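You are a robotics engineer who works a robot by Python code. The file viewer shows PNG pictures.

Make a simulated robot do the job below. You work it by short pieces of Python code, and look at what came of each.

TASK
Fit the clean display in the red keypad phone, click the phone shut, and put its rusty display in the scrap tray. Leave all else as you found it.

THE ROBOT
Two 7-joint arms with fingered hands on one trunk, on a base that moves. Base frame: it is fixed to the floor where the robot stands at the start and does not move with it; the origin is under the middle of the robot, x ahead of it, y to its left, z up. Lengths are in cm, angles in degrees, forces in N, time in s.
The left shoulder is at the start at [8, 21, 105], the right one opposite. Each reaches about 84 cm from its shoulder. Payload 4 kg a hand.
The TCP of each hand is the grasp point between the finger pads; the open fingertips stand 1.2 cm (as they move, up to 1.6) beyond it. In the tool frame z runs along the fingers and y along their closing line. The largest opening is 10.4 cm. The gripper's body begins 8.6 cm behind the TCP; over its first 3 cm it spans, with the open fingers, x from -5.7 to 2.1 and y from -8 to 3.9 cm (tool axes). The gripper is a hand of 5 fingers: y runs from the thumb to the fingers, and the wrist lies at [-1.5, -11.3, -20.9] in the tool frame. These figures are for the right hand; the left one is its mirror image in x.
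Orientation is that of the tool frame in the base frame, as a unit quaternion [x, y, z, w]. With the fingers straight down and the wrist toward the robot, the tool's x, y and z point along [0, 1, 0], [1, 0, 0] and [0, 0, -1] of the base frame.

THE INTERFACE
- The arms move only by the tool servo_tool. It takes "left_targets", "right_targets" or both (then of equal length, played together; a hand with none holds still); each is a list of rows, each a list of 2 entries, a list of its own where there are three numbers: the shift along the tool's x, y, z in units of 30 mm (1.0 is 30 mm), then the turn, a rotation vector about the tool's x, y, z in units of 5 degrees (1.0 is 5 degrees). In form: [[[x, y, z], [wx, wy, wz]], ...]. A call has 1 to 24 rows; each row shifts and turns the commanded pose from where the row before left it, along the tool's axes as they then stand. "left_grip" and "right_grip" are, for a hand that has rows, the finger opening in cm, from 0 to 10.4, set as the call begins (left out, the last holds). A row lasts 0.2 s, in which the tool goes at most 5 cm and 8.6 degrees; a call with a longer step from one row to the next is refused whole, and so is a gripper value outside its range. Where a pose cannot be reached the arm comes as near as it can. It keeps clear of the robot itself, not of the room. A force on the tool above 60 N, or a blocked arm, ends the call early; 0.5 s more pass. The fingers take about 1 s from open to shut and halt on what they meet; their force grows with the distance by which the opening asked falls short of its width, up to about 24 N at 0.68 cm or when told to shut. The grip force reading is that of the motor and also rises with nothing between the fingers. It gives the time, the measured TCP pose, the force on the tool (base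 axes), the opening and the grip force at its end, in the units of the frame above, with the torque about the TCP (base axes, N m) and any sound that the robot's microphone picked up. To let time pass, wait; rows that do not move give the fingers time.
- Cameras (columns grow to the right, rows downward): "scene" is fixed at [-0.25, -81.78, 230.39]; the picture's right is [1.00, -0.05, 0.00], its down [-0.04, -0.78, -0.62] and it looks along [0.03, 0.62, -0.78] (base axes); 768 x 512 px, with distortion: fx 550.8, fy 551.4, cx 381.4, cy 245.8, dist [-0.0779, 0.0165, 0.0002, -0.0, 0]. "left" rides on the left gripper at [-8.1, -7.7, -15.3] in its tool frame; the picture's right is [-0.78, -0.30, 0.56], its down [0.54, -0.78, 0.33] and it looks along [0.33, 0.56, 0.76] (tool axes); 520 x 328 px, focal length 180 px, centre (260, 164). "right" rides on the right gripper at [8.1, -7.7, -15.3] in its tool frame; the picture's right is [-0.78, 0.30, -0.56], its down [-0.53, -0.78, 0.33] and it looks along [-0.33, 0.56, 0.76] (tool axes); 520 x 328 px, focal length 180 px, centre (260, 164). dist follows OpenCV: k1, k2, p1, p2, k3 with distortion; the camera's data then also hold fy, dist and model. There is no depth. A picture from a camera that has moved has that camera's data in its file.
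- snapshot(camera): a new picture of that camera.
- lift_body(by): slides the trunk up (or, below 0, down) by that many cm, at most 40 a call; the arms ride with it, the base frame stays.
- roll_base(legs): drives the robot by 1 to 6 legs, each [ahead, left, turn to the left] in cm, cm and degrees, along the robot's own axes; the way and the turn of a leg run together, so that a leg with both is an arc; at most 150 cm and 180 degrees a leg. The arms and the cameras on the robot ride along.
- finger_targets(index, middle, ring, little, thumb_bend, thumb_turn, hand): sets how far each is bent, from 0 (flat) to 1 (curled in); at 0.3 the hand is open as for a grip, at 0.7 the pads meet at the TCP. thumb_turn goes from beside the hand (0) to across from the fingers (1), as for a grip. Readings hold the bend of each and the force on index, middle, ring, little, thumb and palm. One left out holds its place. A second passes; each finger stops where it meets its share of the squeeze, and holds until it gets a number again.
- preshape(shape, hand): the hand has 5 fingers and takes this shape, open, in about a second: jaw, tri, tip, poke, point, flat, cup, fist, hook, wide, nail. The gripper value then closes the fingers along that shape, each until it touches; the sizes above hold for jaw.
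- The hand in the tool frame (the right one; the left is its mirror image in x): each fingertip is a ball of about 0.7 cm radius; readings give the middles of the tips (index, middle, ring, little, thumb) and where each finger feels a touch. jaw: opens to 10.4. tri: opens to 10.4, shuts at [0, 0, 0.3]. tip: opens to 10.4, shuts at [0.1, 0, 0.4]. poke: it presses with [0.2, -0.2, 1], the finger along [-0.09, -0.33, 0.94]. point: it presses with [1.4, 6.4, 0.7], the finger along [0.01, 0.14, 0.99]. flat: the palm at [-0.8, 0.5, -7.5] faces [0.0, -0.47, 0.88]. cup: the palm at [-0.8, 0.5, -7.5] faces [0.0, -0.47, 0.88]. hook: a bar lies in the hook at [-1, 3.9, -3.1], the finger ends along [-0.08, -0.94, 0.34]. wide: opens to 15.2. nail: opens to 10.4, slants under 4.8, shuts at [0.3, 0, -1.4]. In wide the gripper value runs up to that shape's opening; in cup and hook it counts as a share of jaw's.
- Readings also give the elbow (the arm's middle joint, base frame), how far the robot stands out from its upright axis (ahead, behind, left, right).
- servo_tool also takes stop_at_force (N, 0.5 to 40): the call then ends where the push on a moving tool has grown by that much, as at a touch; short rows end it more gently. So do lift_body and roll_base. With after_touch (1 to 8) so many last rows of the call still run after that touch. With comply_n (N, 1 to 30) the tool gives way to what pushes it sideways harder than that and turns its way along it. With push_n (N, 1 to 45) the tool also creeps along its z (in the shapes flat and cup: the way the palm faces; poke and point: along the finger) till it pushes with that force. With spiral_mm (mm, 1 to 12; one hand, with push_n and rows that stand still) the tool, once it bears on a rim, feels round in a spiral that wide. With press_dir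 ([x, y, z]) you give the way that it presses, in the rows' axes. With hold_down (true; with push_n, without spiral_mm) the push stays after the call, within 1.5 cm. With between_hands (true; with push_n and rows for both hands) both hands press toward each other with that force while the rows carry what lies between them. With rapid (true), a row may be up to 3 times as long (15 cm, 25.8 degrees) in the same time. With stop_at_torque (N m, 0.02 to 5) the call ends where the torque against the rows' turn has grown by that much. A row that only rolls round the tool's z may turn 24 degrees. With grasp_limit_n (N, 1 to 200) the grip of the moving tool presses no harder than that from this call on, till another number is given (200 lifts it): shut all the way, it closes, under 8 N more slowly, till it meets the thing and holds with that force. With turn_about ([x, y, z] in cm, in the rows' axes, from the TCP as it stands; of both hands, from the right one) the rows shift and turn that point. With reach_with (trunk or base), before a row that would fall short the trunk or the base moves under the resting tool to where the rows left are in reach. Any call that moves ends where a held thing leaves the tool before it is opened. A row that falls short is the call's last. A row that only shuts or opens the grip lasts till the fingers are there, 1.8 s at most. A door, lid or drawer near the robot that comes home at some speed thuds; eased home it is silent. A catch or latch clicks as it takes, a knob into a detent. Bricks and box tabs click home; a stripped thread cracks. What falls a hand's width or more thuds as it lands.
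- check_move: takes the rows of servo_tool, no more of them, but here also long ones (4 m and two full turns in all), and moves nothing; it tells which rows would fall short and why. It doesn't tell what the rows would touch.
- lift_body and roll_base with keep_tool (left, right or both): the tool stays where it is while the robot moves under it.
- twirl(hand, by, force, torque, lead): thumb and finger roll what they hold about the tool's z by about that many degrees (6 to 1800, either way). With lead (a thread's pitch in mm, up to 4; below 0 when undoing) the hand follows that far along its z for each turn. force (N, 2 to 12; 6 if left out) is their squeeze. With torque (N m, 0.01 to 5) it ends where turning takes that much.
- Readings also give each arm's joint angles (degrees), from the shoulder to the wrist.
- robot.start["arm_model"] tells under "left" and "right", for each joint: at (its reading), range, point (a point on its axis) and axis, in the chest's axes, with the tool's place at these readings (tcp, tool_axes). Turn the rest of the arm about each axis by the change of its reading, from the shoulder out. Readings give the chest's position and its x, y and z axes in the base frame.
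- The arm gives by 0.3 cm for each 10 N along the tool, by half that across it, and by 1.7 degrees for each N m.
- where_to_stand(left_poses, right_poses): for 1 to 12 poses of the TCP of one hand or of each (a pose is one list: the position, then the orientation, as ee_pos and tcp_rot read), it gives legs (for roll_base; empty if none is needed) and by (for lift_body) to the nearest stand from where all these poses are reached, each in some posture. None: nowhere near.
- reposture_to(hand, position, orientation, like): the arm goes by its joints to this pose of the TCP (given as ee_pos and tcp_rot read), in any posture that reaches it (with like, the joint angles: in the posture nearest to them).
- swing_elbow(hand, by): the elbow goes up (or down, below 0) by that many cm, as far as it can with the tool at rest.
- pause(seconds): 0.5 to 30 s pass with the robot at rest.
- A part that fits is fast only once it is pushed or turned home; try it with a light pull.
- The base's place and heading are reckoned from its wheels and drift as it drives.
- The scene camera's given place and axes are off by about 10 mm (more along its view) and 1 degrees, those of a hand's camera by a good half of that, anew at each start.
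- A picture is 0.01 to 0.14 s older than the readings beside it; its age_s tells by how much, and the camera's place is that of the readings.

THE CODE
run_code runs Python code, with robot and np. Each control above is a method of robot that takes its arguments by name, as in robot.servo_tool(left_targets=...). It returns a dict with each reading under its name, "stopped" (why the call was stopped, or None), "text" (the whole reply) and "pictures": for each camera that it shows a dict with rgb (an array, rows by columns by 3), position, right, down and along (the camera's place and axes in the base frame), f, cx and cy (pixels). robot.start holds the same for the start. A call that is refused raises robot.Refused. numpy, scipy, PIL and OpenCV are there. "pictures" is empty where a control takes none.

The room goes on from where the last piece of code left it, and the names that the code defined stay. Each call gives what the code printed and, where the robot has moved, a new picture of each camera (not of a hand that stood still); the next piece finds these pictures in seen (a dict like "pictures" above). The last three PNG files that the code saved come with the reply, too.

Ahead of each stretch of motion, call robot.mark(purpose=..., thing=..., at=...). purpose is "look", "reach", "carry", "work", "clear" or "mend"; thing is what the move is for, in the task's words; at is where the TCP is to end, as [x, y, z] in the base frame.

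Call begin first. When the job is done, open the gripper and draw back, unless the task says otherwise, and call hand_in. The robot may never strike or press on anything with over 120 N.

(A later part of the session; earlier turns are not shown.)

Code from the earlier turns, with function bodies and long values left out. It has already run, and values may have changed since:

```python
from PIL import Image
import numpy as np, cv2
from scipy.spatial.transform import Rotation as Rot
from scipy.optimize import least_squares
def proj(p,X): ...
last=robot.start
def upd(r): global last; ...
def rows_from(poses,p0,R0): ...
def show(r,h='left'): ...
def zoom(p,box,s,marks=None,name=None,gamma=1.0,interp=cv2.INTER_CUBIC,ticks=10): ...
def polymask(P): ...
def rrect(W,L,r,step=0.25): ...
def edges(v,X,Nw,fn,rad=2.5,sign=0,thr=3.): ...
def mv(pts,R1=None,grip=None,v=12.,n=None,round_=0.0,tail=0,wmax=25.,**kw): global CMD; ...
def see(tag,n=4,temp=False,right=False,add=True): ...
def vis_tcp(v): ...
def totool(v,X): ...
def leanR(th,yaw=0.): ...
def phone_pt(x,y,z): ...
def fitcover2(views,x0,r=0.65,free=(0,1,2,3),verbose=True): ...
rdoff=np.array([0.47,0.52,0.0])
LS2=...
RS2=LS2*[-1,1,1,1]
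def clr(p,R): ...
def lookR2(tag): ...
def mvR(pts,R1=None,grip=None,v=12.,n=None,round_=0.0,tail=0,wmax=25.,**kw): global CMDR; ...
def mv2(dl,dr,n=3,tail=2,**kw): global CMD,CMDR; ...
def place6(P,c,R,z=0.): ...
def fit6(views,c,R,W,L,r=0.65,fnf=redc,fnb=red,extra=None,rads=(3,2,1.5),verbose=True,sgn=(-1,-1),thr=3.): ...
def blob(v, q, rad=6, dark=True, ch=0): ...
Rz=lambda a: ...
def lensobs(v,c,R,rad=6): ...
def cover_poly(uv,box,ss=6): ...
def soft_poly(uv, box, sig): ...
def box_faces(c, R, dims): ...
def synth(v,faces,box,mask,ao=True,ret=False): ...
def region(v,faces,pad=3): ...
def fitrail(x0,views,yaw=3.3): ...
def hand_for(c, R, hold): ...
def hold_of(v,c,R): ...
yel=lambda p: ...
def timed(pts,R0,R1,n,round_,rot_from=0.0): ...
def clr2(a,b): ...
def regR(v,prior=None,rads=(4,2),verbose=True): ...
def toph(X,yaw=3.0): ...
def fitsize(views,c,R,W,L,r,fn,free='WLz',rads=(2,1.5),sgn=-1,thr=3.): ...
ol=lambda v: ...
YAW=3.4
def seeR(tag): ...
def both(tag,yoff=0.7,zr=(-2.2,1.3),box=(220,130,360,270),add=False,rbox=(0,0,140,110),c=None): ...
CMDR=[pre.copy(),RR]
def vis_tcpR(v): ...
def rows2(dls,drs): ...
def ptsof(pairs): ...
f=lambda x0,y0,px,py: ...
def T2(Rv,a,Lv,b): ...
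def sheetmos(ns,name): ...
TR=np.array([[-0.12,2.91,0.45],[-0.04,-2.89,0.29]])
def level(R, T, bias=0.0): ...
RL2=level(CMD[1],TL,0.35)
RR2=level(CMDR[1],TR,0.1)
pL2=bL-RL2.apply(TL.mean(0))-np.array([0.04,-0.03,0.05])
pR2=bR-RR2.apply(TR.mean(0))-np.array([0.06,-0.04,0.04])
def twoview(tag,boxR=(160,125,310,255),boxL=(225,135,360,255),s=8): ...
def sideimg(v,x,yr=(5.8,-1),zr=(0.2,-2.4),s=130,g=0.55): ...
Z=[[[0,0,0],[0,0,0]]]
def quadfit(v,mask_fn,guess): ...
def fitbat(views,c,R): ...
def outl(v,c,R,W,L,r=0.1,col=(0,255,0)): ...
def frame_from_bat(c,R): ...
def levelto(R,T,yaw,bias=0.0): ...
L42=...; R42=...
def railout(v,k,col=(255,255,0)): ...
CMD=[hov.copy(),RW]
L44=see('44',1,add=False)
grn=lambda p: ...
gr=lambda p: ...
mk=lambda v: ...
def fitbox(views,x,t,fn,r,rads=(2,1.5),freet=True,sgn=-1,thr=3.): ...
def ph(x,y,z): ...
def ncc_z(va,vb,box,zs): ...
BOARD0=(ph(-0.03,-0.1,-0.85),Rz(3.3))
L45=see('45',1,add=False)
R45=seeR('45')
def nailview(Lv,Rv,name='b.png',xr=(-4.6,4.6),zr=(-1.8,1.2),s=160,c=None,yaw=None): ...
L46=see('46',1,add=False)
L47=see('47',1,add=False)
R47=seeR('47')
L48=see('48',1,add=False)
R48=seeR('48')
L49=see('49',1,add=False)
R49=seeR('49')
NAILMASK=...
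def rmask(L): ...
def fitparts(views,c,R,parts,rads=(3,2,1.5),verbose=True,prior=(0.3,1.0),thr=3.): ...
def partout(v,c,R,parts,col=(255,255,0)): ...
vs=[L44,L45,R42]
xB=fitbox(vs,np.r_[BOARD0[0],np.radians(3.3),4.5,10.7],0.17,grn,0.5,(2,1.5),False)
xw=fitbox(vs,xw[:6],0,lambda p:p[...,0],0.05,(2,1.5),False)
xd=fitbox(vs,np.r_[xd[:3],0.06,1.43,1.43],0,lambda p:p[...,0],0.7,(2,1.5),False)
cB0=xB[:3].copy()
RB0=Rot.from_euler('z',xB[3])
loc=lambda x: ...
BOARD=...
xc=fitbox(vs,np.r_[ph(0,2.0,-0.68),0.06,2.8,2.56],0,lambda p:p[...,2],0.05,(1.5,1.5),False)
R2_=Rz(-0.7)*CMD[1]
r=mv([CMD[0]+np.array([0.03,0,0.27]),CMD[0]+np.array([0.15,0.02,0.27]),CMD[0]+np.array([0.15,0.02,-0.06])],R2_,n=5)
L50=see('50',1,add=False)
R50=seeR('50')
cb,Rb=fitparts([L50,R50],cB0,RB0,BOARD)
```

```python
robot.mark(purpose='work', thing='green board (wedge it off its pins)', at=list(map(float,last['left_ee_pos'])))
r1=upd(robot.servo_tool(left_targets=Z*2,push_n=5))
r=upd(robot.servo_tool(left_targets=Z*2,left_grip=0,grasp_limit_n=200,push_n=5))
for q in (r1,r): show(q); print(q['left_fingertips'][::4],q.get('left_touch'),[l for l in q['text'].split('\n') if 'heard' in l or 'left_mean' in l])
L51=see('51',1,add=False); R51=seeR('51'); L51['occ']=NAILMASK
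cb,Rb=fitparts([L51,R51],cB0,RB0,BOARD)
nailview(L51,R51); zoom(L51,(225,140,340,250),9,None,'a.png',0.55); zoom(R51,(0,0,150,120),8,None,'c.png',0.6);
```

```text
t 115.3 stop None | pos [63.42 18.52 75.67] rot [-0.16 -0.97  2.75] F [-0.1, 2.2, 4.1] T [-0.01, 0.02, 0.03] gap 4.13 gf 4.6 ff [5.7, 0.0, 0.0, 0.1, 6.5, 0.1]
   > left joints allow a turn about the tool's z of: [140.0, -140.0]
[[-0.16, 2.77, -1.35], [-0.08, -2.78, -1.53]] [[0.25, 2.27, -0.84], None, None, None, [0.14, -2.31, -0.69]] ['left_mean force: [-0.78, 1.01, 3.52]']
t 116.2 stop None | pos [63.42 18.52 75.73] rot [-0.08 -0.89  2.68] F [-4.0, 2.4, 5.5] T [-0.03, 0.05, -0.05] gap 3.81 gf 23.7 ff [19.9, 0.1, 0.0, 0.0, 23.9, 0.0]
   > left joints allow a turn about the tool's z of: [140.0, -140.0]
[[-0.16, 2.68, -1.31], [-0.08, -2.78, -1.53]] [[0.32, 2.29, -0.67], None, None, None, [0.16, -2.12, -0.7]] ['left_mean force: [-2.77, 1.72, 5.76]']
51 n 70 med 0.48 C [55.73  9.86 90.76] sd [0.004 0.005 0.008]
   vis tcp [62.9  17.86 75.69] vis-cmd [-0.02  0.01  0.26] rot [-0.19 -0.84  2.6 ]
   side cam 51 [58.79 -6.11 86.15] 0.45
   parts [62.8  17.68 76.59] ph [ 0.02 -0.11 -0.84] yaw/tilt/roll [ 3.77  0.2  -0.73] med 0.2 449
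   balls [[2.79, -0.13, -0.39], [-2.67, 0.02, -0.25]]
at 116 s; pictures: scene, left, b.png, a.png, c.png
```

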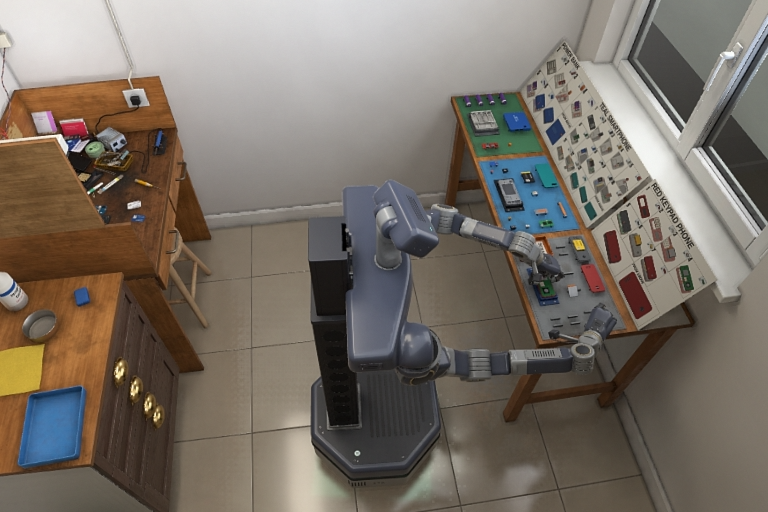

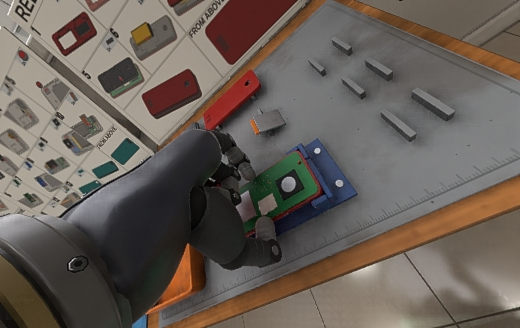

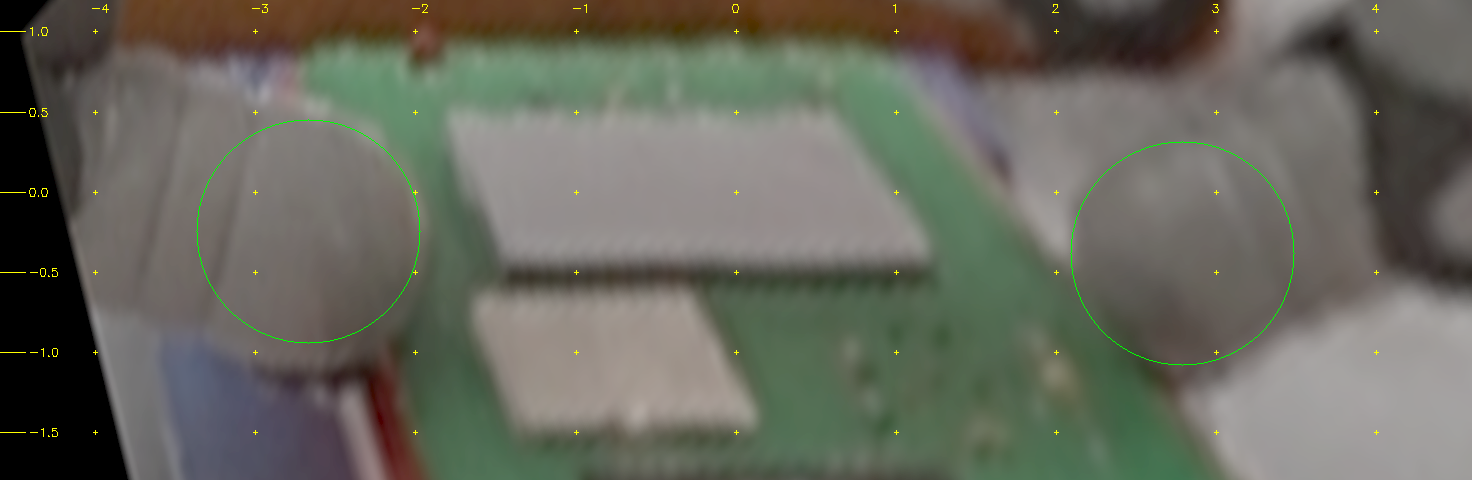

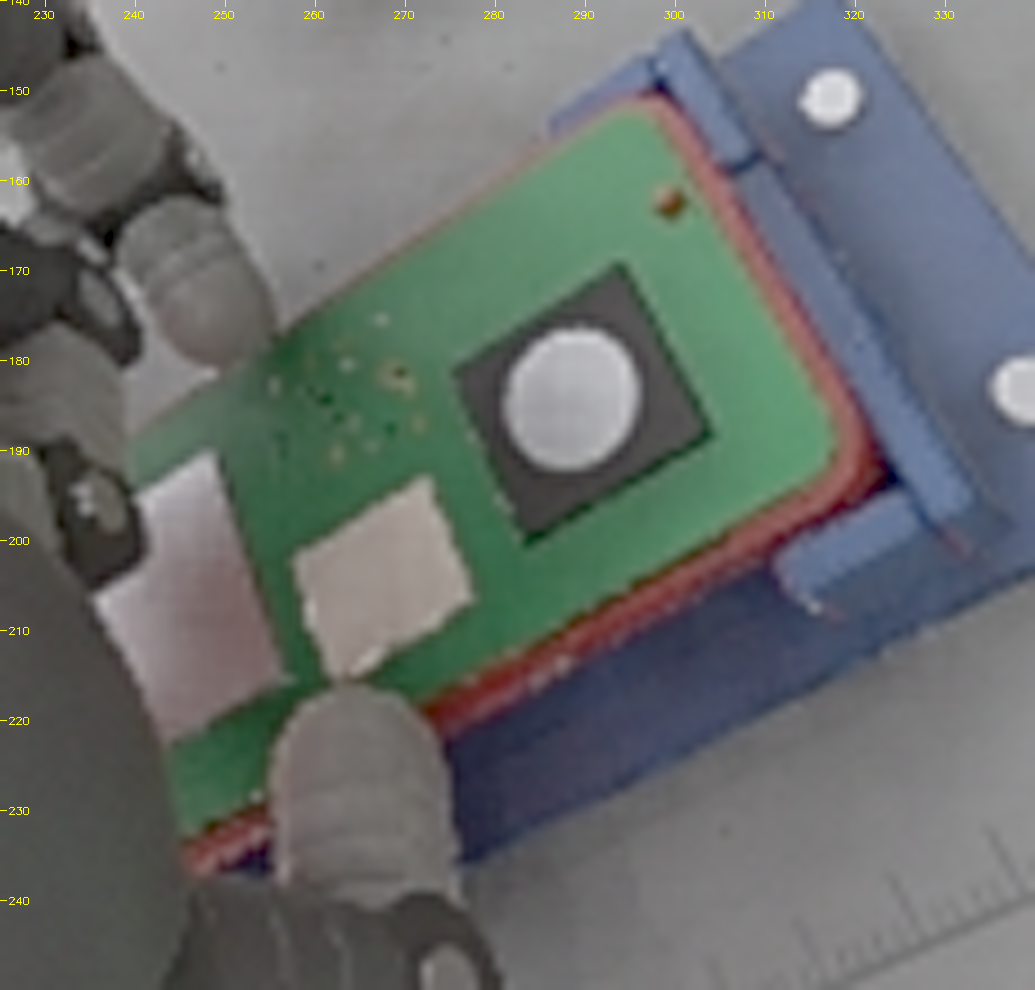

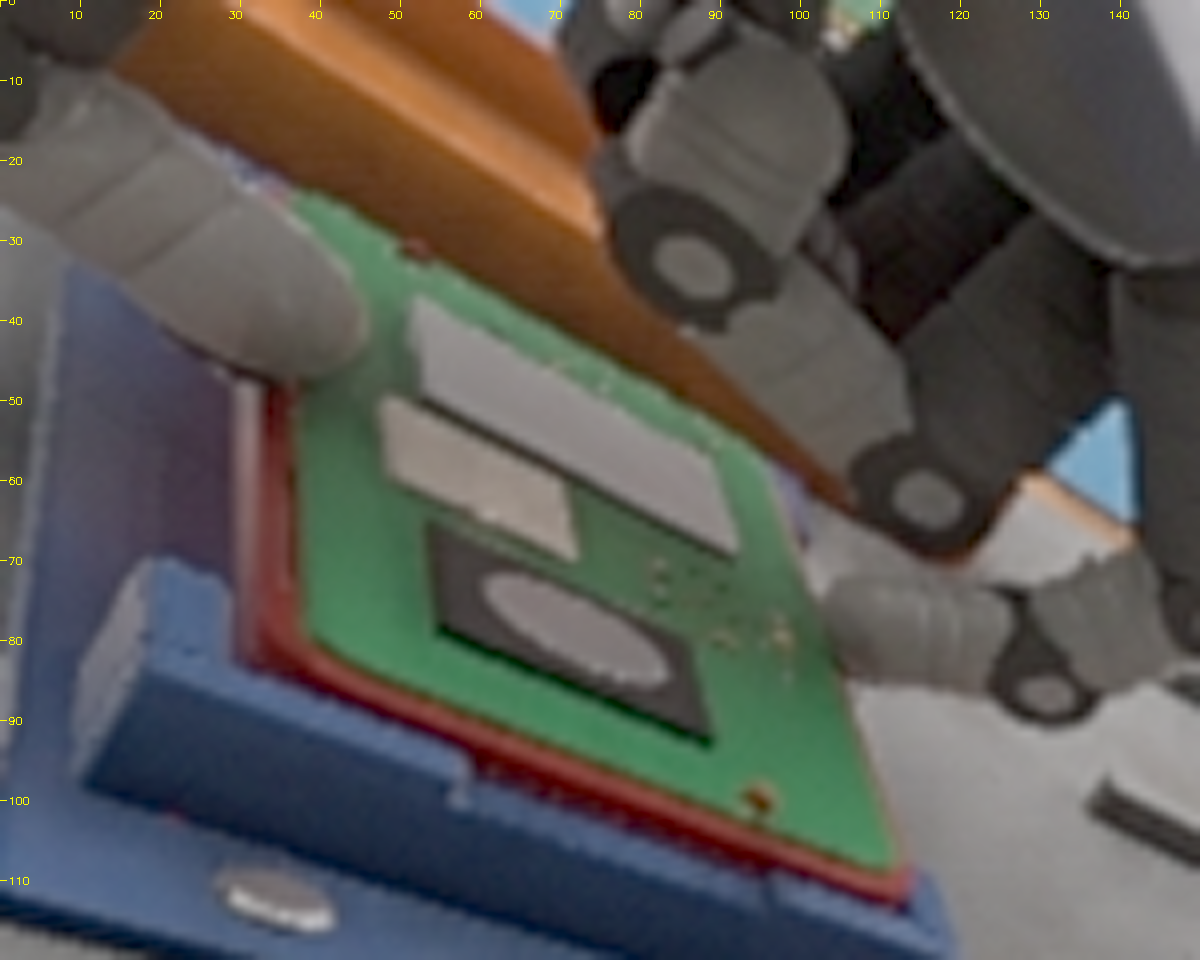

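```python
PIV=np.array([0.25,0,-0.76])
def lean_about(R,th,yaw=3.3):
    return Rot.from_rotvec(np.radians(-th)*np.array([np.cos(np.radians(yaw)),np.sin(np.radians(yaw)),0]))*R
def clr_parts(a,b):
    A=a[0]+a[1].apply(LS2[:,:3]);B_=b[0]+b[1].apply(RS2[:,:3]); D_=(np.linalg.norm(A[:,None]-B_[None],axis=2)-LS2[:,3:]-RS2[None,:,3])[4:,4:]
    return D_.min().round(1),np.unravel_index(D_.argmin(),D_.shape)
print('frame pull ref',clr_parts((pL2,RL2),(pR2,RR2)))
pv=np.array([62.85,17.86,75.64])+CMD[1].apply(PIV)
KN=np.array([[1.09,2.06,-2.38],[3.31,1.69,-3.0],[4.9,1.0,-4.0],[1.0,-0.3,-3.0]])
for thL in (15,20,25):
    RLn=lean_about(CMD[1],thL); pLn=pv-RLn.apply(PIV)
    print('L',thL,'knuckles',toph(pLn+RLn.apply(KN),YAW).tolist())
    for thR in (35,40,45):
        for yR in (-2.0,-2.6):
            RRn=lean_about(RR2,-(thR-31)); pRn=ph(0,yR,-1.3)-RRn.apply(TR.mean(0))
            print('   R',thR,yR,clr_parts((pLn,RLn),(pRn,RRn)),toph(pRn+RRn.apply(KN*[-1,1,1]),YAW)[:,1:].tolist() if thL==20 else '')
```

```text
frame pull ref (np.float64(1.0), (np.int64(7), np.int64(7)))
L 15 knuckles [[2.11, 1.53, 0.36], [1.76, 3.84, 0.38], [1.08, 5.64, 0.92], [-0.26, 1.62, 0.93]]
   R 35 -2.0 (np.float64(-3.2), (np.int64(7), np.int64(7))) 
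   R 35 -2.6 (np.float64(-2.8), (np.int64(7), np.int64(7))) 
   R 40 -2.0 (np.float64(-2.0), (np.int64(7), np.int64(7))) 
   R 40 -2.6 (np.float64(-1.5), (np.int64(7), np.int64(7))) 
   R 45 -2.0 (np.float64(-0.6), (np.int64(7), np.int64(7))) 
   R 45 -2.6 (np.float64(-0.0), (np.int64(7), np.int64(7))) 
L 20 knuckles [[2.11, 1.65, 0.25], [1.76, 3.95, 0.07], [1.08, 5.79, 0.45], [-0.26, 1.79, 0.81]]
   R 35 -2.0 (np.float64(-2.1), (np.int64(7), np.int64(7))) [[-4.41, 0.44], [-6.59, -0.34], [-8.46, -0.45], [-4.68, 0.92]]
   R 35 -2.6 (np.float64(-1.5), (np.int64(7), np.int64(7))) [[-5.01, 0.44], [-7.19, -0.34], [-9.06, -0.45], [-5.28, 0.92]]
   R 40 -2.0 (np.float64(-0.6), (np.int64(7), np.int64(7))) [[-4.56, 0.22], [-6.65, -0.74], [-8.51, -1.02], [-4.87, 0.68]]
   R 40 -2.6 (np.float64(-0.1), (np.int64(7), np.int64(7))) [[-5.16, 0.22], [-7.25, -0.74], [-9.11, -1.02], [-5.47, 0.68]]
   R 45 -2.0 (np.float64(0.8), (np.int64(7), np.int64(7))) [[-4.68, -0.01], [-6.68, -1.15], [-8.51, -1.59], [-5.03, 0.42]]
   R 45 -2.6 (np.float64(1.4), (np.int64(7), np.int64(7))) [[-5.28, -0.01], [-7.28, -1.15], [-9.11, -1.59], [-5.63, 0.42]]
L 25 knuckles [[2.11, 1.75, 0.13], [1.76, 4.03, -0.26], [1.08, 5.89, -0.04], [-0.26, 1.94, 0.68]]
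   R 35 -2.0 (np.float64(-0.7), (np.int64(7), np.int64(7))) 
   R 35 -2.6 (np.float64(-0.1), (np.int64(7), np.int64(7))) 
   R 40 -2.0 (np.float64(0.8), (np.int64(7), np.int64(7))) 
   R 40 -2.6 (np.float64(1.4), (np.int64(7), np.int64(7))) 
   R 45 -2.0 (np.float64(2.3), (np.int64(7), np.int64(7))) 
   R 45 -2.6 (np.float64(2.9), (np.int64(7), np.int64(7)))
at 116 s; pictures: none, as the robot has not moved
```

```python
RL3=lean_about(CMD[1],25); 
pL_now=CMD[0].copy(); piv0=pL_now+CMD[1].apply(PIV)
RR3=levelto(lean_about(RR2,-9),TR,3.4,0.1); pR3=ph(0.0,-2.2,-1.25)-RR3.apply(TR.mean(0))-np.array([0.08,0.03,0.04])
zt=RR3.apply([0,0,1]); p1=pR3-zt*3.0+np.array([0,0,0.8])
N_=18
PR_=timed([CMDR[0],np.array([69.0,5.5,82.5]),p1,pR3],CMDR[1],RR3,N_,3.0,(0.0,0.82))
PL_=[]
for i in range(N_):
    t=min(1,(i+1)/9); u=t*t*(3-2*t); R__=lean_about(CMD[1],25*u); PL_.append((piv0+np.array([-0.08,0,0.03])*u-R__.apply(PIV),R__))
for a,b in zip(PL_,PR_):
    B_=b[0]+b[1].apply(RS2[:,:3]); K_=b[0]+b[1].apply(KN*[-1,1,1])
    print(b[0].round(1),'low',(B_[:,2]-RS2[:,3]).min().round(1),'clr',clr_parts(a,b)[0],'thumb',toph(B_[1],YAW),'index',toph(B_[0],YAW),'ring',toph(K_[1],YAW))
rl=rows_from(PL_,*CMD); rr=rows_from(PR_,*CMDR); print((np.linalg.norm([x[1] for x in rr],axis=1)*5).max())
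print(robot.check_move(left_targets=rl,right_targets=rr+[])['text'])
```

```text
[75.   0.7 80.2] low 77.2 clr 12.7 thumb [  9.94 -19.57   0.67] index [ 12.71 -15.78   4.41] ring [ 12.98 -20.14   6.53]
[74.6  1.  80.4] low 77.4 clr 12.6 thumb [  9.45 -19.16   0.85] index [ 12.4  -15.47   4.55] ring [ 12.65 -19.87   6.6 ]
[73.9  1.5 80.6] low 77.6 clr 12.5 thumb [  8.7  -18.51   1.12] index [ 11.9  -15.     4.77] ring [ 12.12 -19.44   6.71]
[73.1  2.2 80.9] low 78.0 clr 12.3 thumb [  7.71 -17.66   1.49] index [ 11.25 -14.37   5.05] ring [ 11.41 -18.88   6.84]
[72.1  3.  81.3] low 78.5 clr 12.0 thumb [  6.54 -16.64   1.95] index [ 10.46 -13.63   5.36] ring [ 10.55 -18.21   6.99]
[70.9  4.  81.8] low 79.0 clr 11.6 thumb [  5.23 -15.46   2.48] index [  9.56 -12.8    5.67] ring [  9.53 -17.43   7.12]
[69.7  5.1 82. ] low 79.4 clr 11.0 thumb [  3.85 -14.1    2.91] index [  8.58 -11.81   5.81] ring [  8.42 -16.49   7.07]
[68.4  6.3 82. ] low 79.6 clr 10.1 thumb [  2.5  -12.55   3.06] index [  7.59 -10.66   5.62] ring [  7.27 -15.39   6.68]
[67.3  7.7 81.7] low 79.5 clr 8.9 thumb [  1.27 -10.91   2.93] index [ 6.67 -9.44  5.08] ring [  6.17 -14.18   5.95]
[66.2  9.1 81.2] low 79.2 clr 7.5 thumb [ 0.14 -9.26  2.66] index [ 5.8  -8.19  4.35] ring [  5.09 -12.94   5.06]
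[65.2 10.4 80.7] low 78.9 clr 6.2 thumb [-0.92 -7.65  2.41] index [ 4.92 -6.98  3.61] ring [  4.   -11.71   4.19]
[64.2 11.7 80.2] low 78.7 clr 5.2 thumb [-1.89 -6.13  2.17] index [ 4.06 -5.82  2.89] ring [  2.93 -10.52   3.35]
[63.4 12.9 79.6] low 78.3 clr 4.2 thumb [-2.63 -4.75  1.78] index [ 3.37 -4.75  2.03] ring [ 2.04 -9.41  2.4 ]
[62.9 13.9 78.8] low 77.5 clr 3.0 thumb [-3.05 -3.72  1.  ] index [ 2.94 -3.77  1.19] ring [ 1.59 -8.41  1.55]
[62.8 14.5 77.8] low 76.6 clr 2.1 thumb [-3.13 -3.04  0.09] index [ 2.87 -3.09  0.28] ring [ 1.51 -7.73  0.64]
[62.8 15.  77.1] low 75.9 clr 1.5 thumb [-3.11 -2.58 -0.64] index [ 2.89 -2.63 -0.45] ring [ 1.53 -7.27 -0.09]
[62.8 15.3 76.6] low 75.4 clr 1.2 thumb [-3.1  -2.29 -1.12] index [ 2.9  -2.33 -0.92] ring [ 1.54 -6.98 -0.56]
[62.8 15.4 76.5] low 75.2 clr 1.0 thumb [-3.09 -2.19 -1.28] index [ 2.9  -2.23 -1.09] ring [ 1.55 -6.88 -0.73]
6.836381897782039
every row is in reach
left fingertips at the last pose, as now bent (base frame): [[66.0, 18.7, 76.9], [62.8, 21.4, 80.5], [62.5, 23.1, 80.4], [62.4, 24.4, 80.4], [60.5, 18.5, 77.0]]
right fingertips at the last pose, as now bent (base frame): [[67.1, 16.3, 76.3], [63.2, 12.0, 79.6], [63.0, 10.4, 79.1], [62.9, 9.0, 78.8], [59.8, 15.9, 76.2]]
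at 116 s; pictures: scene
```

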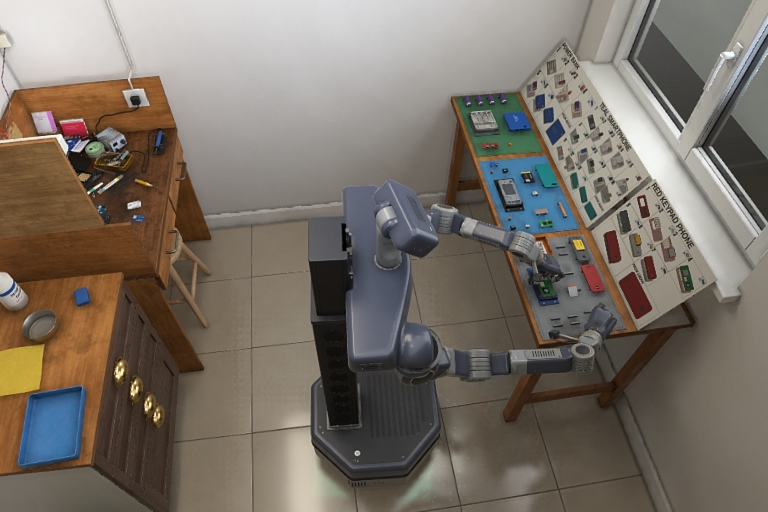

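```python
PL_=[]
for i in range(N_):
    t=min(1,(i+1)/9); u=t*t*(3-2*t); R__=lean_about(CMD[1],25*u); PL_.append((piv0+np.array([-0.08,0,0.1])*u-R__.apply(PIV),R__))
rl=rows_from(PL_,*CMD)
robot.mark(purpose='reach', thing='red phone shell (to hold it down)', at=list(map(float,np.round(pR3+rdoff,1))))
r=upd(robot.servo_tool(left_targets=rl,right_targets=rr,left_grip=0,right_grip=5.9,grasp_limit_n=7))
CMD=[PL_[-1][0].copy(),PL_[-1][1]]; CMDR=[pR3.copy(),RR3]
show(r,'left'); show(r,'right'); print(r['left_fingertips'][::4],r.get('left_touch'),r.get('right_touch'),[l for l in r['text'].split('\n') if 'heard' in l])
L52,R52=twoview('52')
for h,v,f_ in [('left',L52,vis_tcp),('right',R52,vis_tcpR)]:
    p_,R__=f_(v); print(h,'balls',[toph(p_+R__.apply(last[h+'_fingertips'][i]),YAW).round(2) for i in (0,4)])
p_,R__=vis_tcpR(R52); print('right squeezed',toph(p_+R__.apply(TR),YAW))
p_,R__=vis_tcp(L52); print('left touch',[toph(p_+R__.apply(t),YAW) for t in r.get('left_touch') if t is not None])
```

```text
t 120.0 stop None | pos [63.33 18.13 75.8 ] rot [-24.66  -1.96   2.53] F [0.5, 0.0, 2.7] T [0.0, -0.07, -0.02] gap 4.08 gf 7.5 ff [8.0, 0.0, 0.1, 0.0, 7.9, 0.0]
   > left joints allow a turn about the tool's z of: [120.0, -150.0]
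   > right joints allow a turn about the tool's z of: [100.0, -100.0]
t 120.0 stop None | pos [63.58 15.92 76.48] rot [40.19 -0.99  3.14] F [0.9, -0.1, -0.4] T [0.01, 0.01, 0.03] gap 5.94 gf 0.1 ff [0.0, 0.1, 0.1, 0.1, 0.1, 0.0]
   > left joints allow a turn about the tool's z of: [120.0, -150.0]
   > right joints allow a turn about the tool's z of: [100.0, -100.0]
[[-0.12, 2.76, -1.27], [-0.08, -2.78, -1.53]] [[0.23, 2.47, -0.69], None, None, None, [0.12, -2.24, -0.85]] None []
52 n 35 med 0.41 C [55.31 16.56 92.71] sd [0.008 0.01  0.016]
52 n 22 med 0.35 C [55.28 11.32 92.55] sd [0.017 0.041 0.048]
left vis-cmd [-0.    0.05  0.14] [ 0.22  0.35 -0.24] read-cmd [0.47 0.58 0.09] [ 0.3  -0.05 -0.25]
right vis-cmd [0.17 0.01 0.07] [ 0.29 -0.22 -0.17] read-cmd [0.77 0.53 0.01] [ 0.18 -0.14 -0.43]
left balls [array([ 2.81,  0.21, -0.33]), array([-2.73,  0.4 , -0.21])]
right balls [array([ 3.62, -2.19, -1.11]), array([-3.64, -2.16, -1.24])]
right squeezed [[ 2.99 -2.23 -1.2 ]
 [-2.81 -2.21 -1.23]]
left touch [array([ 2.54,  0.28, -1.01]), array([-2.18,  0.29, -0.9 ])]
at 120 s; pictures: scene, right, left, a.png, b.png
```

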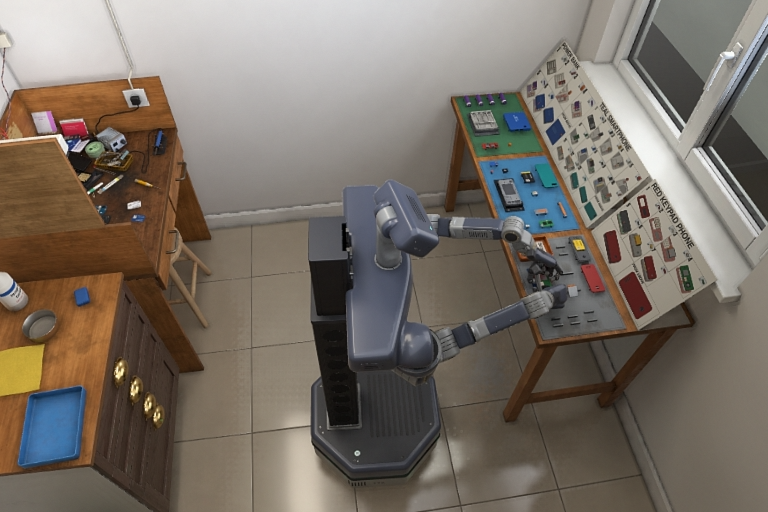

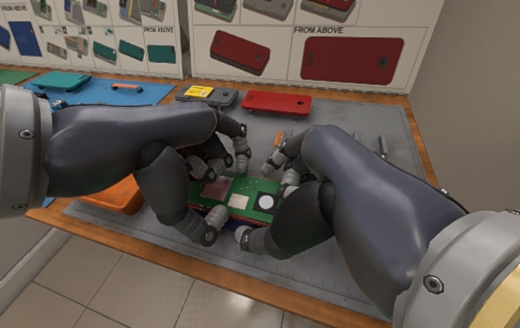

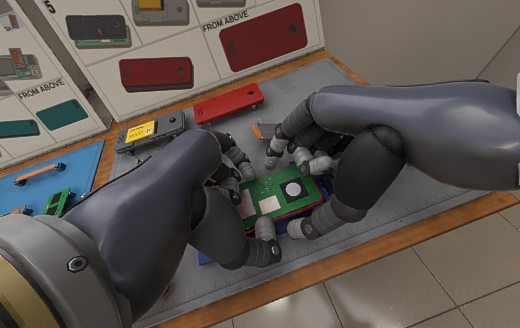

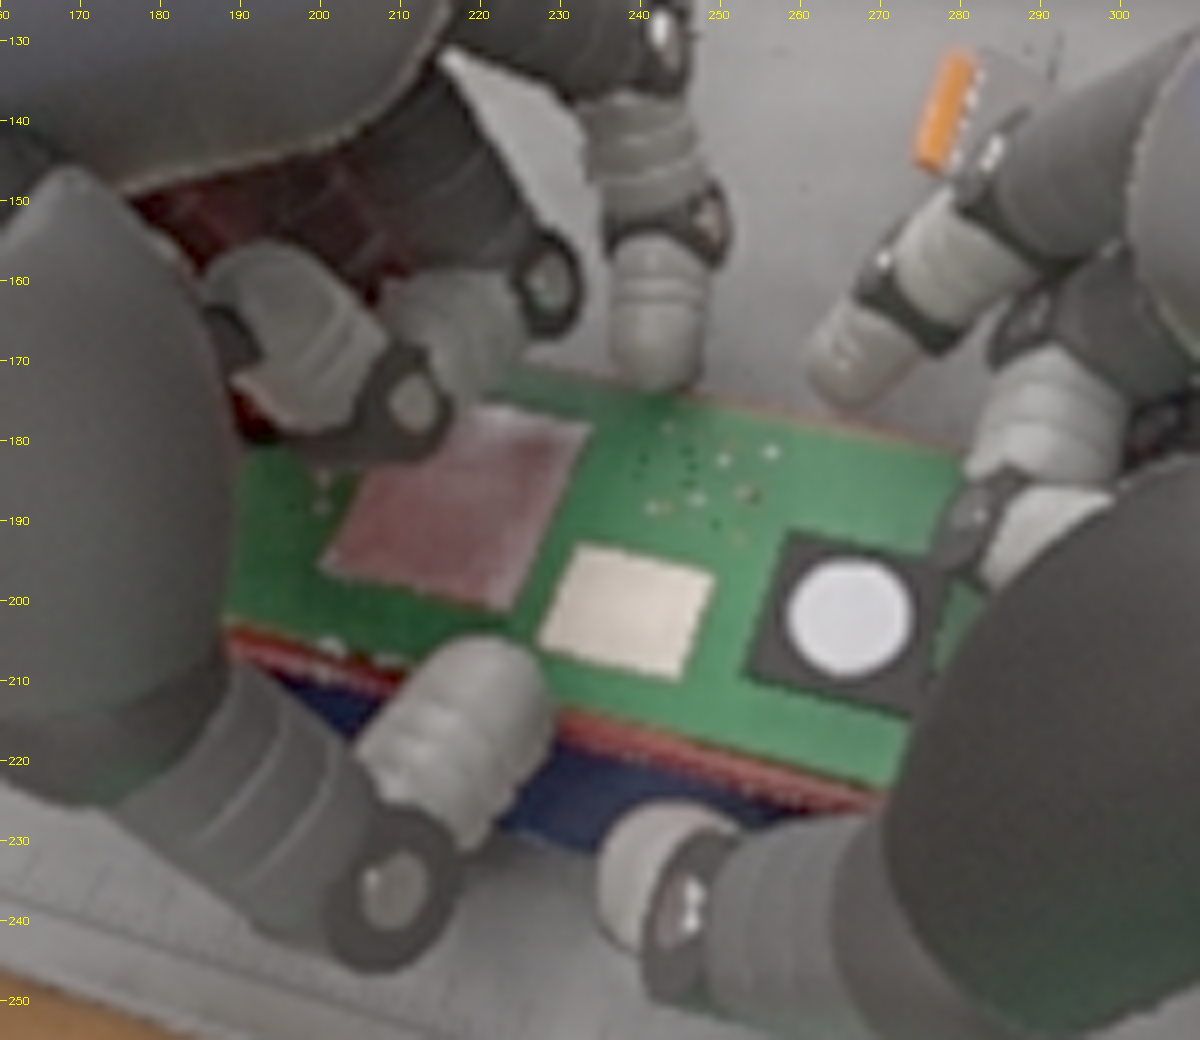

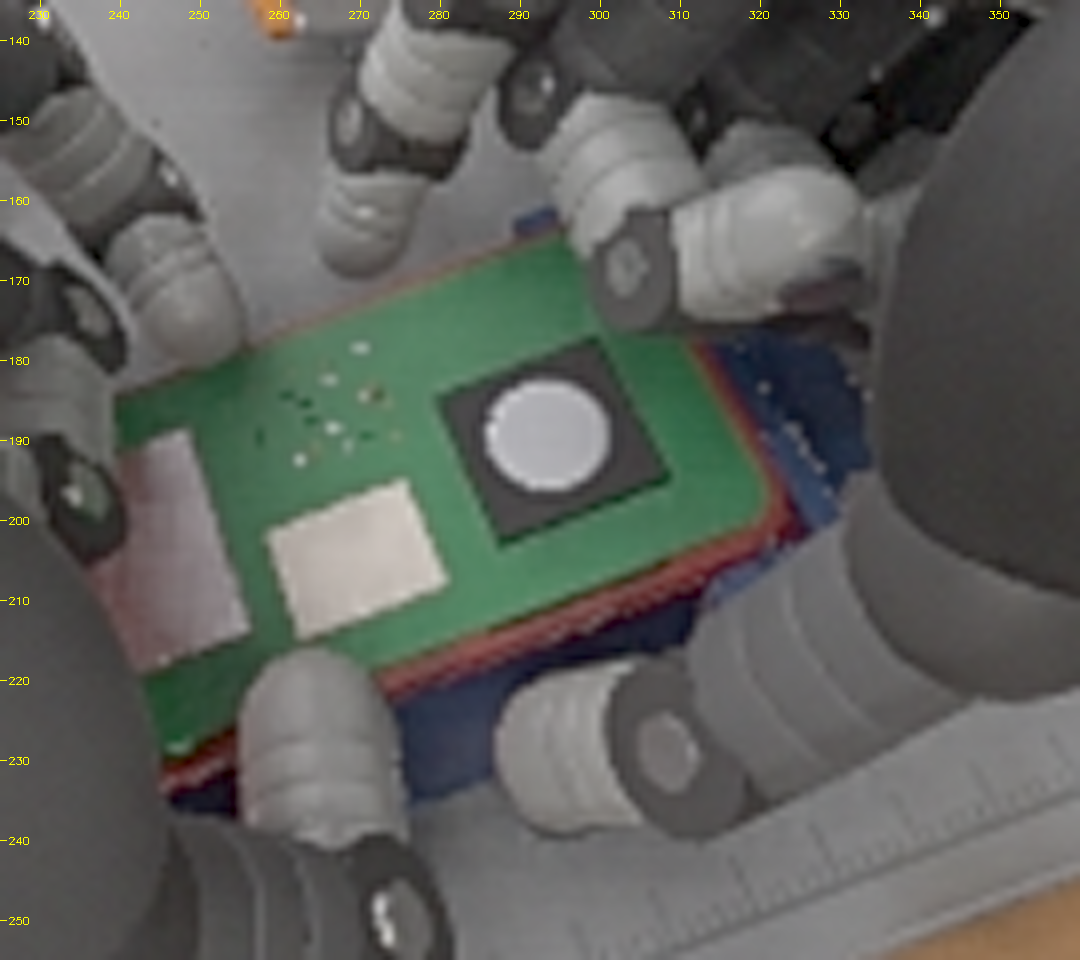

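```python
robot.mark(purpose='work', thing='green board (pull it off its pins)', at=list(map(float,np.round(CMD[0]+rdoff+np.array([0,0,0.7]),1))))
rl,rr=rows2([[0,0,0]],[[-0.06,0,-0.02]]); CMDR[0]=CMDR[0]+np.array([-0.06,0,-0.02])
r=upd(robot.servo_tool(left_targets=rl+Z,right_targets=rr+Z,left_grip=0,right_grip=0,grasp_limit_n=200))
r0=r
ok=3.6<r['left_finger_gap']<4.1 and 3.85<r['right_finger_gap']<4.3 and r['right_grip_force']>18 and np.linalg.norm(r['left_wrist_force'])<9 and np.linalg.norm(r['right_wrist_force'])<8
if ok:
    dls=[[0,0,1.5],[0,0,0],[0,0,-0.8]]
    drs=[[0,0,-0.8],[0,0,0],[0,0,0.8]]
    rl,rr=rows2(dls,drs)
    r=upd(robot.servo_tool(left_targets=rl,right_targets=rr))
    CMD[0]=CMD[0]+np.sum(dls,0); CMDR[0]=CMDR[0]+np.sum(drs,0)
show(r0,'left'); show(r0,'right'); print(r0['left_fingertips'][::4],r0['right_fingertips'][::4],r0.get('left_touch'),r0.get('right_touch'))
print(ok); show(r,'left'); show(r,'right'); print(r['left_fingertips'][::4],r['right_fingertips'][::4],r.get('left_touch'),r.get('right_touch'),[l for l in r['text'].split('\n') if 'heard' in l])
L53,R53=twoview('53')
```

```text
t 121.7 stop None | pos [63.18 18.12 75.96] rot [-24.66  -1.8    2.7 ] F [1.6, -0.5, 4.1] T [0.04, 0.02, -0.07] gap 3.77 gf 24.4 ff [20.6, 0.0, 0.0, 0.1, 22.0, 0.1]
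   > left joints allow a turn about the tool's z of: [120.0, -150.0]
   > right joints allow a turn about the tool's z of: [100.0, -100.0]
t 121.7 stop None | pos [63.5  16.07 76.76] rot [40.29 -1.41  3.23] F [-2.4, 1.0, 3.8] T [-0.06, -0.14, -0.01] gap 3.66 gf 24.1 ff [33.6, 0.1, 0.0, 0.0, 20.5, 0.0]
   > left joints allow a turn about the tool's z of: [120.0, -150.0]
   > right joints allow a turn about the tool's z of: [100.0, -100.0]
[[-0.12, 2.76, -1.27], [-0.2, -2.74, -1.56]] [[0.11, 2.09, 0.32], [-0.24, -2.71, 0.29]] [[0.36, 2.42, -0.71], None, None, None, [0.15, -2.23, -0.66]] [[0.15, 2.32, 0.86], None, None, None, [-0.18, -2.3, 0.33]]
False
t 121.7 stop None | pos [63.18 18.12 75.96] rot [-24.66  -1.8    2.7 ] F [1.6, -0.5, 4.1] T [0.04, 0.02, -0.07] gap 3.77 gf 24.4 ff [20.6, 0.0, 0.0, 0.1, 22.0, 0.1]
   > left joints allow a turn about the tool's z of: [120.0, -150.0]
   > right joints allow a turn about the tool's z of: [100.0, -100.0]
t 121.7 stop None | pos [63.5  16.07 76.76] rot [40.29 -1.41  3.23] F [-2.4, 1.0, 3.8] T [-0.06, -0.14, -0.01] gap 3.66 gf 24.1 ff [33.6, 0.1, 0.0, 0.0, 20.5, 0.0]
   > left joints allow a turn about the tool's z of: [120.0, -150.0]
   > right joints allow a turn about the tool's z of: [100.0, -100.0]
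[[-0.12, 2.76, -1.27], [-0.2, -2.74, -1.56]] [[0.11, 2.09, 0.32], [-0.24, -2.71, 0.29]] [[0.36, 2.42, -0.71], None, None, None, [0.15, -2.23, -0.66]] [[0.15, 2.32, 0.86], None, None, None, [-0.18, -2.3, 0.33]] []
53 n 37 med 0.42 C [55.29 16.58 92.77] sd [0.007 0.009 0.013]
53 n 21 med 0.38 C [55.02 11.39 92.81] sd [0.02  0.055 0.063]
left vis-cmd [-0.04  0.06  0.19] [ 0.17  0.43 -0.25] read-cmd [0.32 0.57 0.25] [ 0.3   0.14 -0.13]
right vis-cmd [0.08 0.11 0.41] [ 0.42 -0.59 -0.2 ] read-cmd [0.75 0.68 0.31] [ 0.3  -0.55 -0.49]
at 122 s; pictures: scene, right, left, a.png, b.png
```

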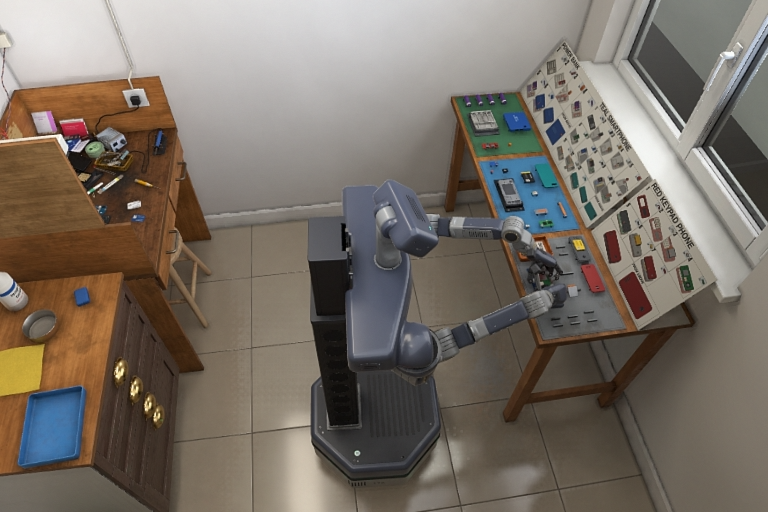

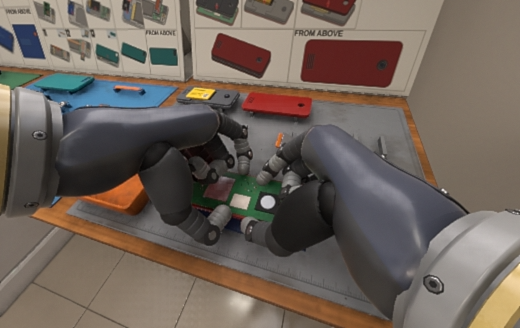

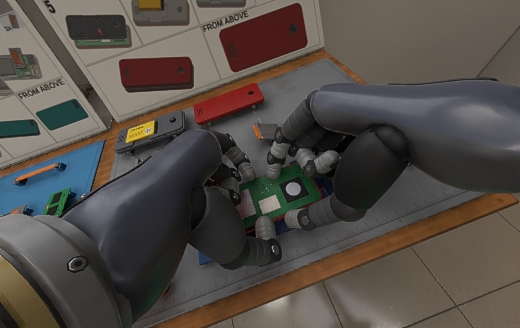

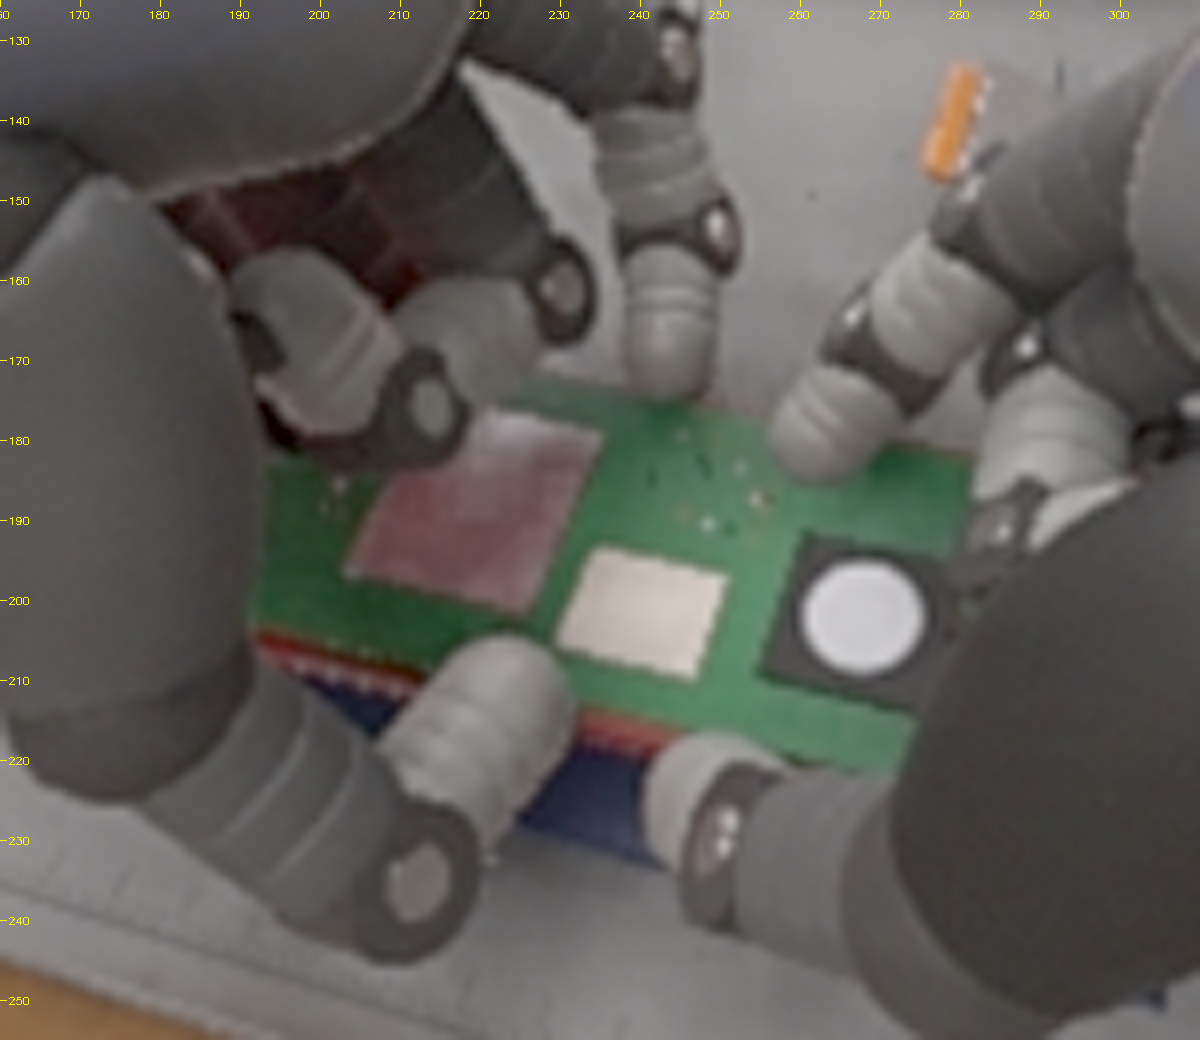

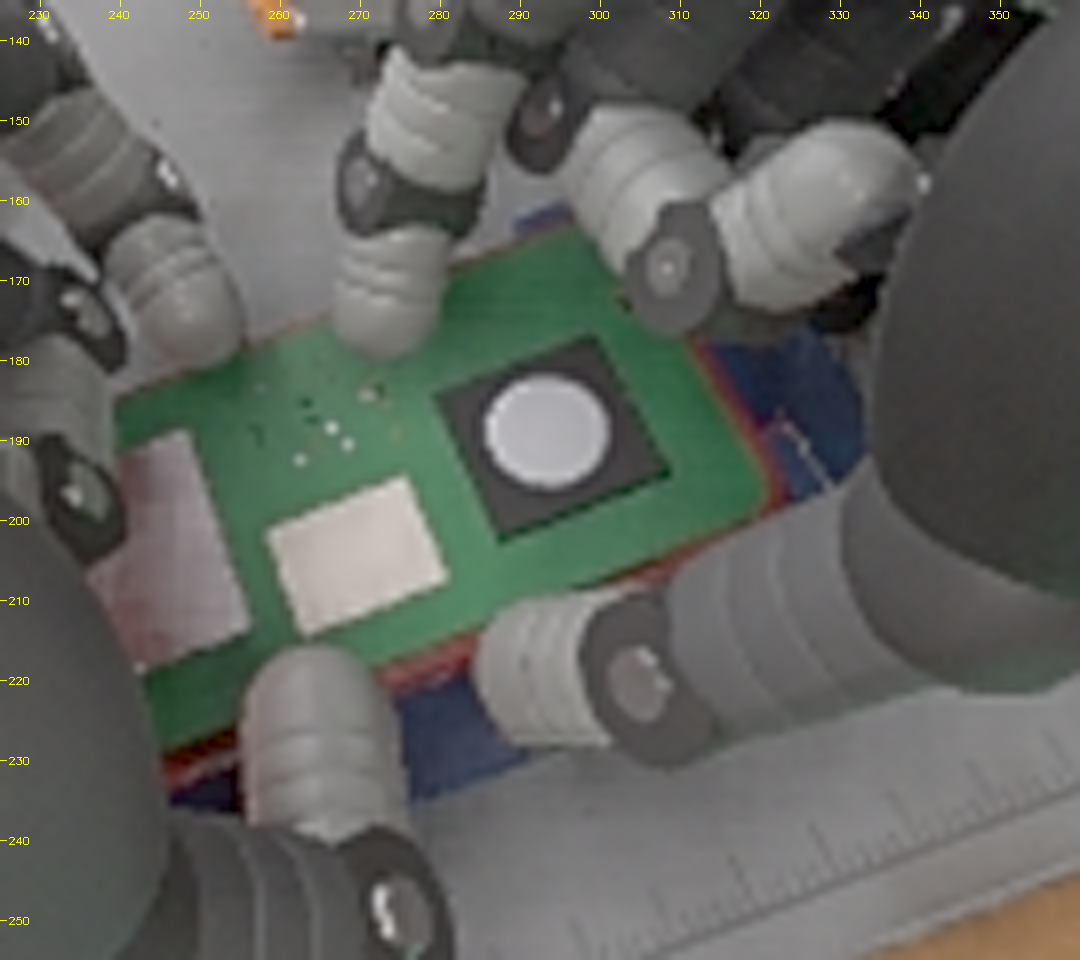

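```python
a=zoom(L45,(50,0,210,75),7,None,None,0.6,ticks=0); b=zoom(L44,(60,0,220,75),7,None,None,0.6,ticks=0); c_=zoom(L42,(40,0,200,50),7,None,None,0.6,ticks=0)
Image.fromarray(np.vstack([a,b,c_])).save('a.png')
ims=[zoom(v,(22,25,52,95),14,None,None,0.6) for v in (R42,R48,R51)]
Image.fromarray(np.hstack(ims)).save('b.png')
p_,R__=vis_tcpR(R53); print('right balls',[toph(p_+R__.apply(last['right_fingertips'][i]),YAW).round(2) for i in (0,4)],'touch',[toph(p_+R__.apply(t),YAW) for t in last.get('right_touch') if t is not None])
cb,Rb=fitparts([L53,R53],cB0,RB0,BOARD); cb,Rb=fitparts([L52,R52],cB0,RB0,BOARD)
```

```text
right balls [array([ 2.02, -2.02, -0.65]), array([-2.77, -2.26, -1.05])] touch [array([ 2.27, -1.65, -1.02]), array([-2.36, -2.19, -1.03])]
   parts [62.78 17.71 76.6 ] ph [ 0.   -0.08 -0.83] yaw/tilt/roll [4.56 1.17 0.41] med 0.1 404
   parts [62.82 17.72 76.5 ] ph [ 0.04 -0.08 -0.93] yaw/tilt/roll [ 3.46 -0.04 -0.91] med 0.1 406
at 122 s; pictures: a.png, b.png
```

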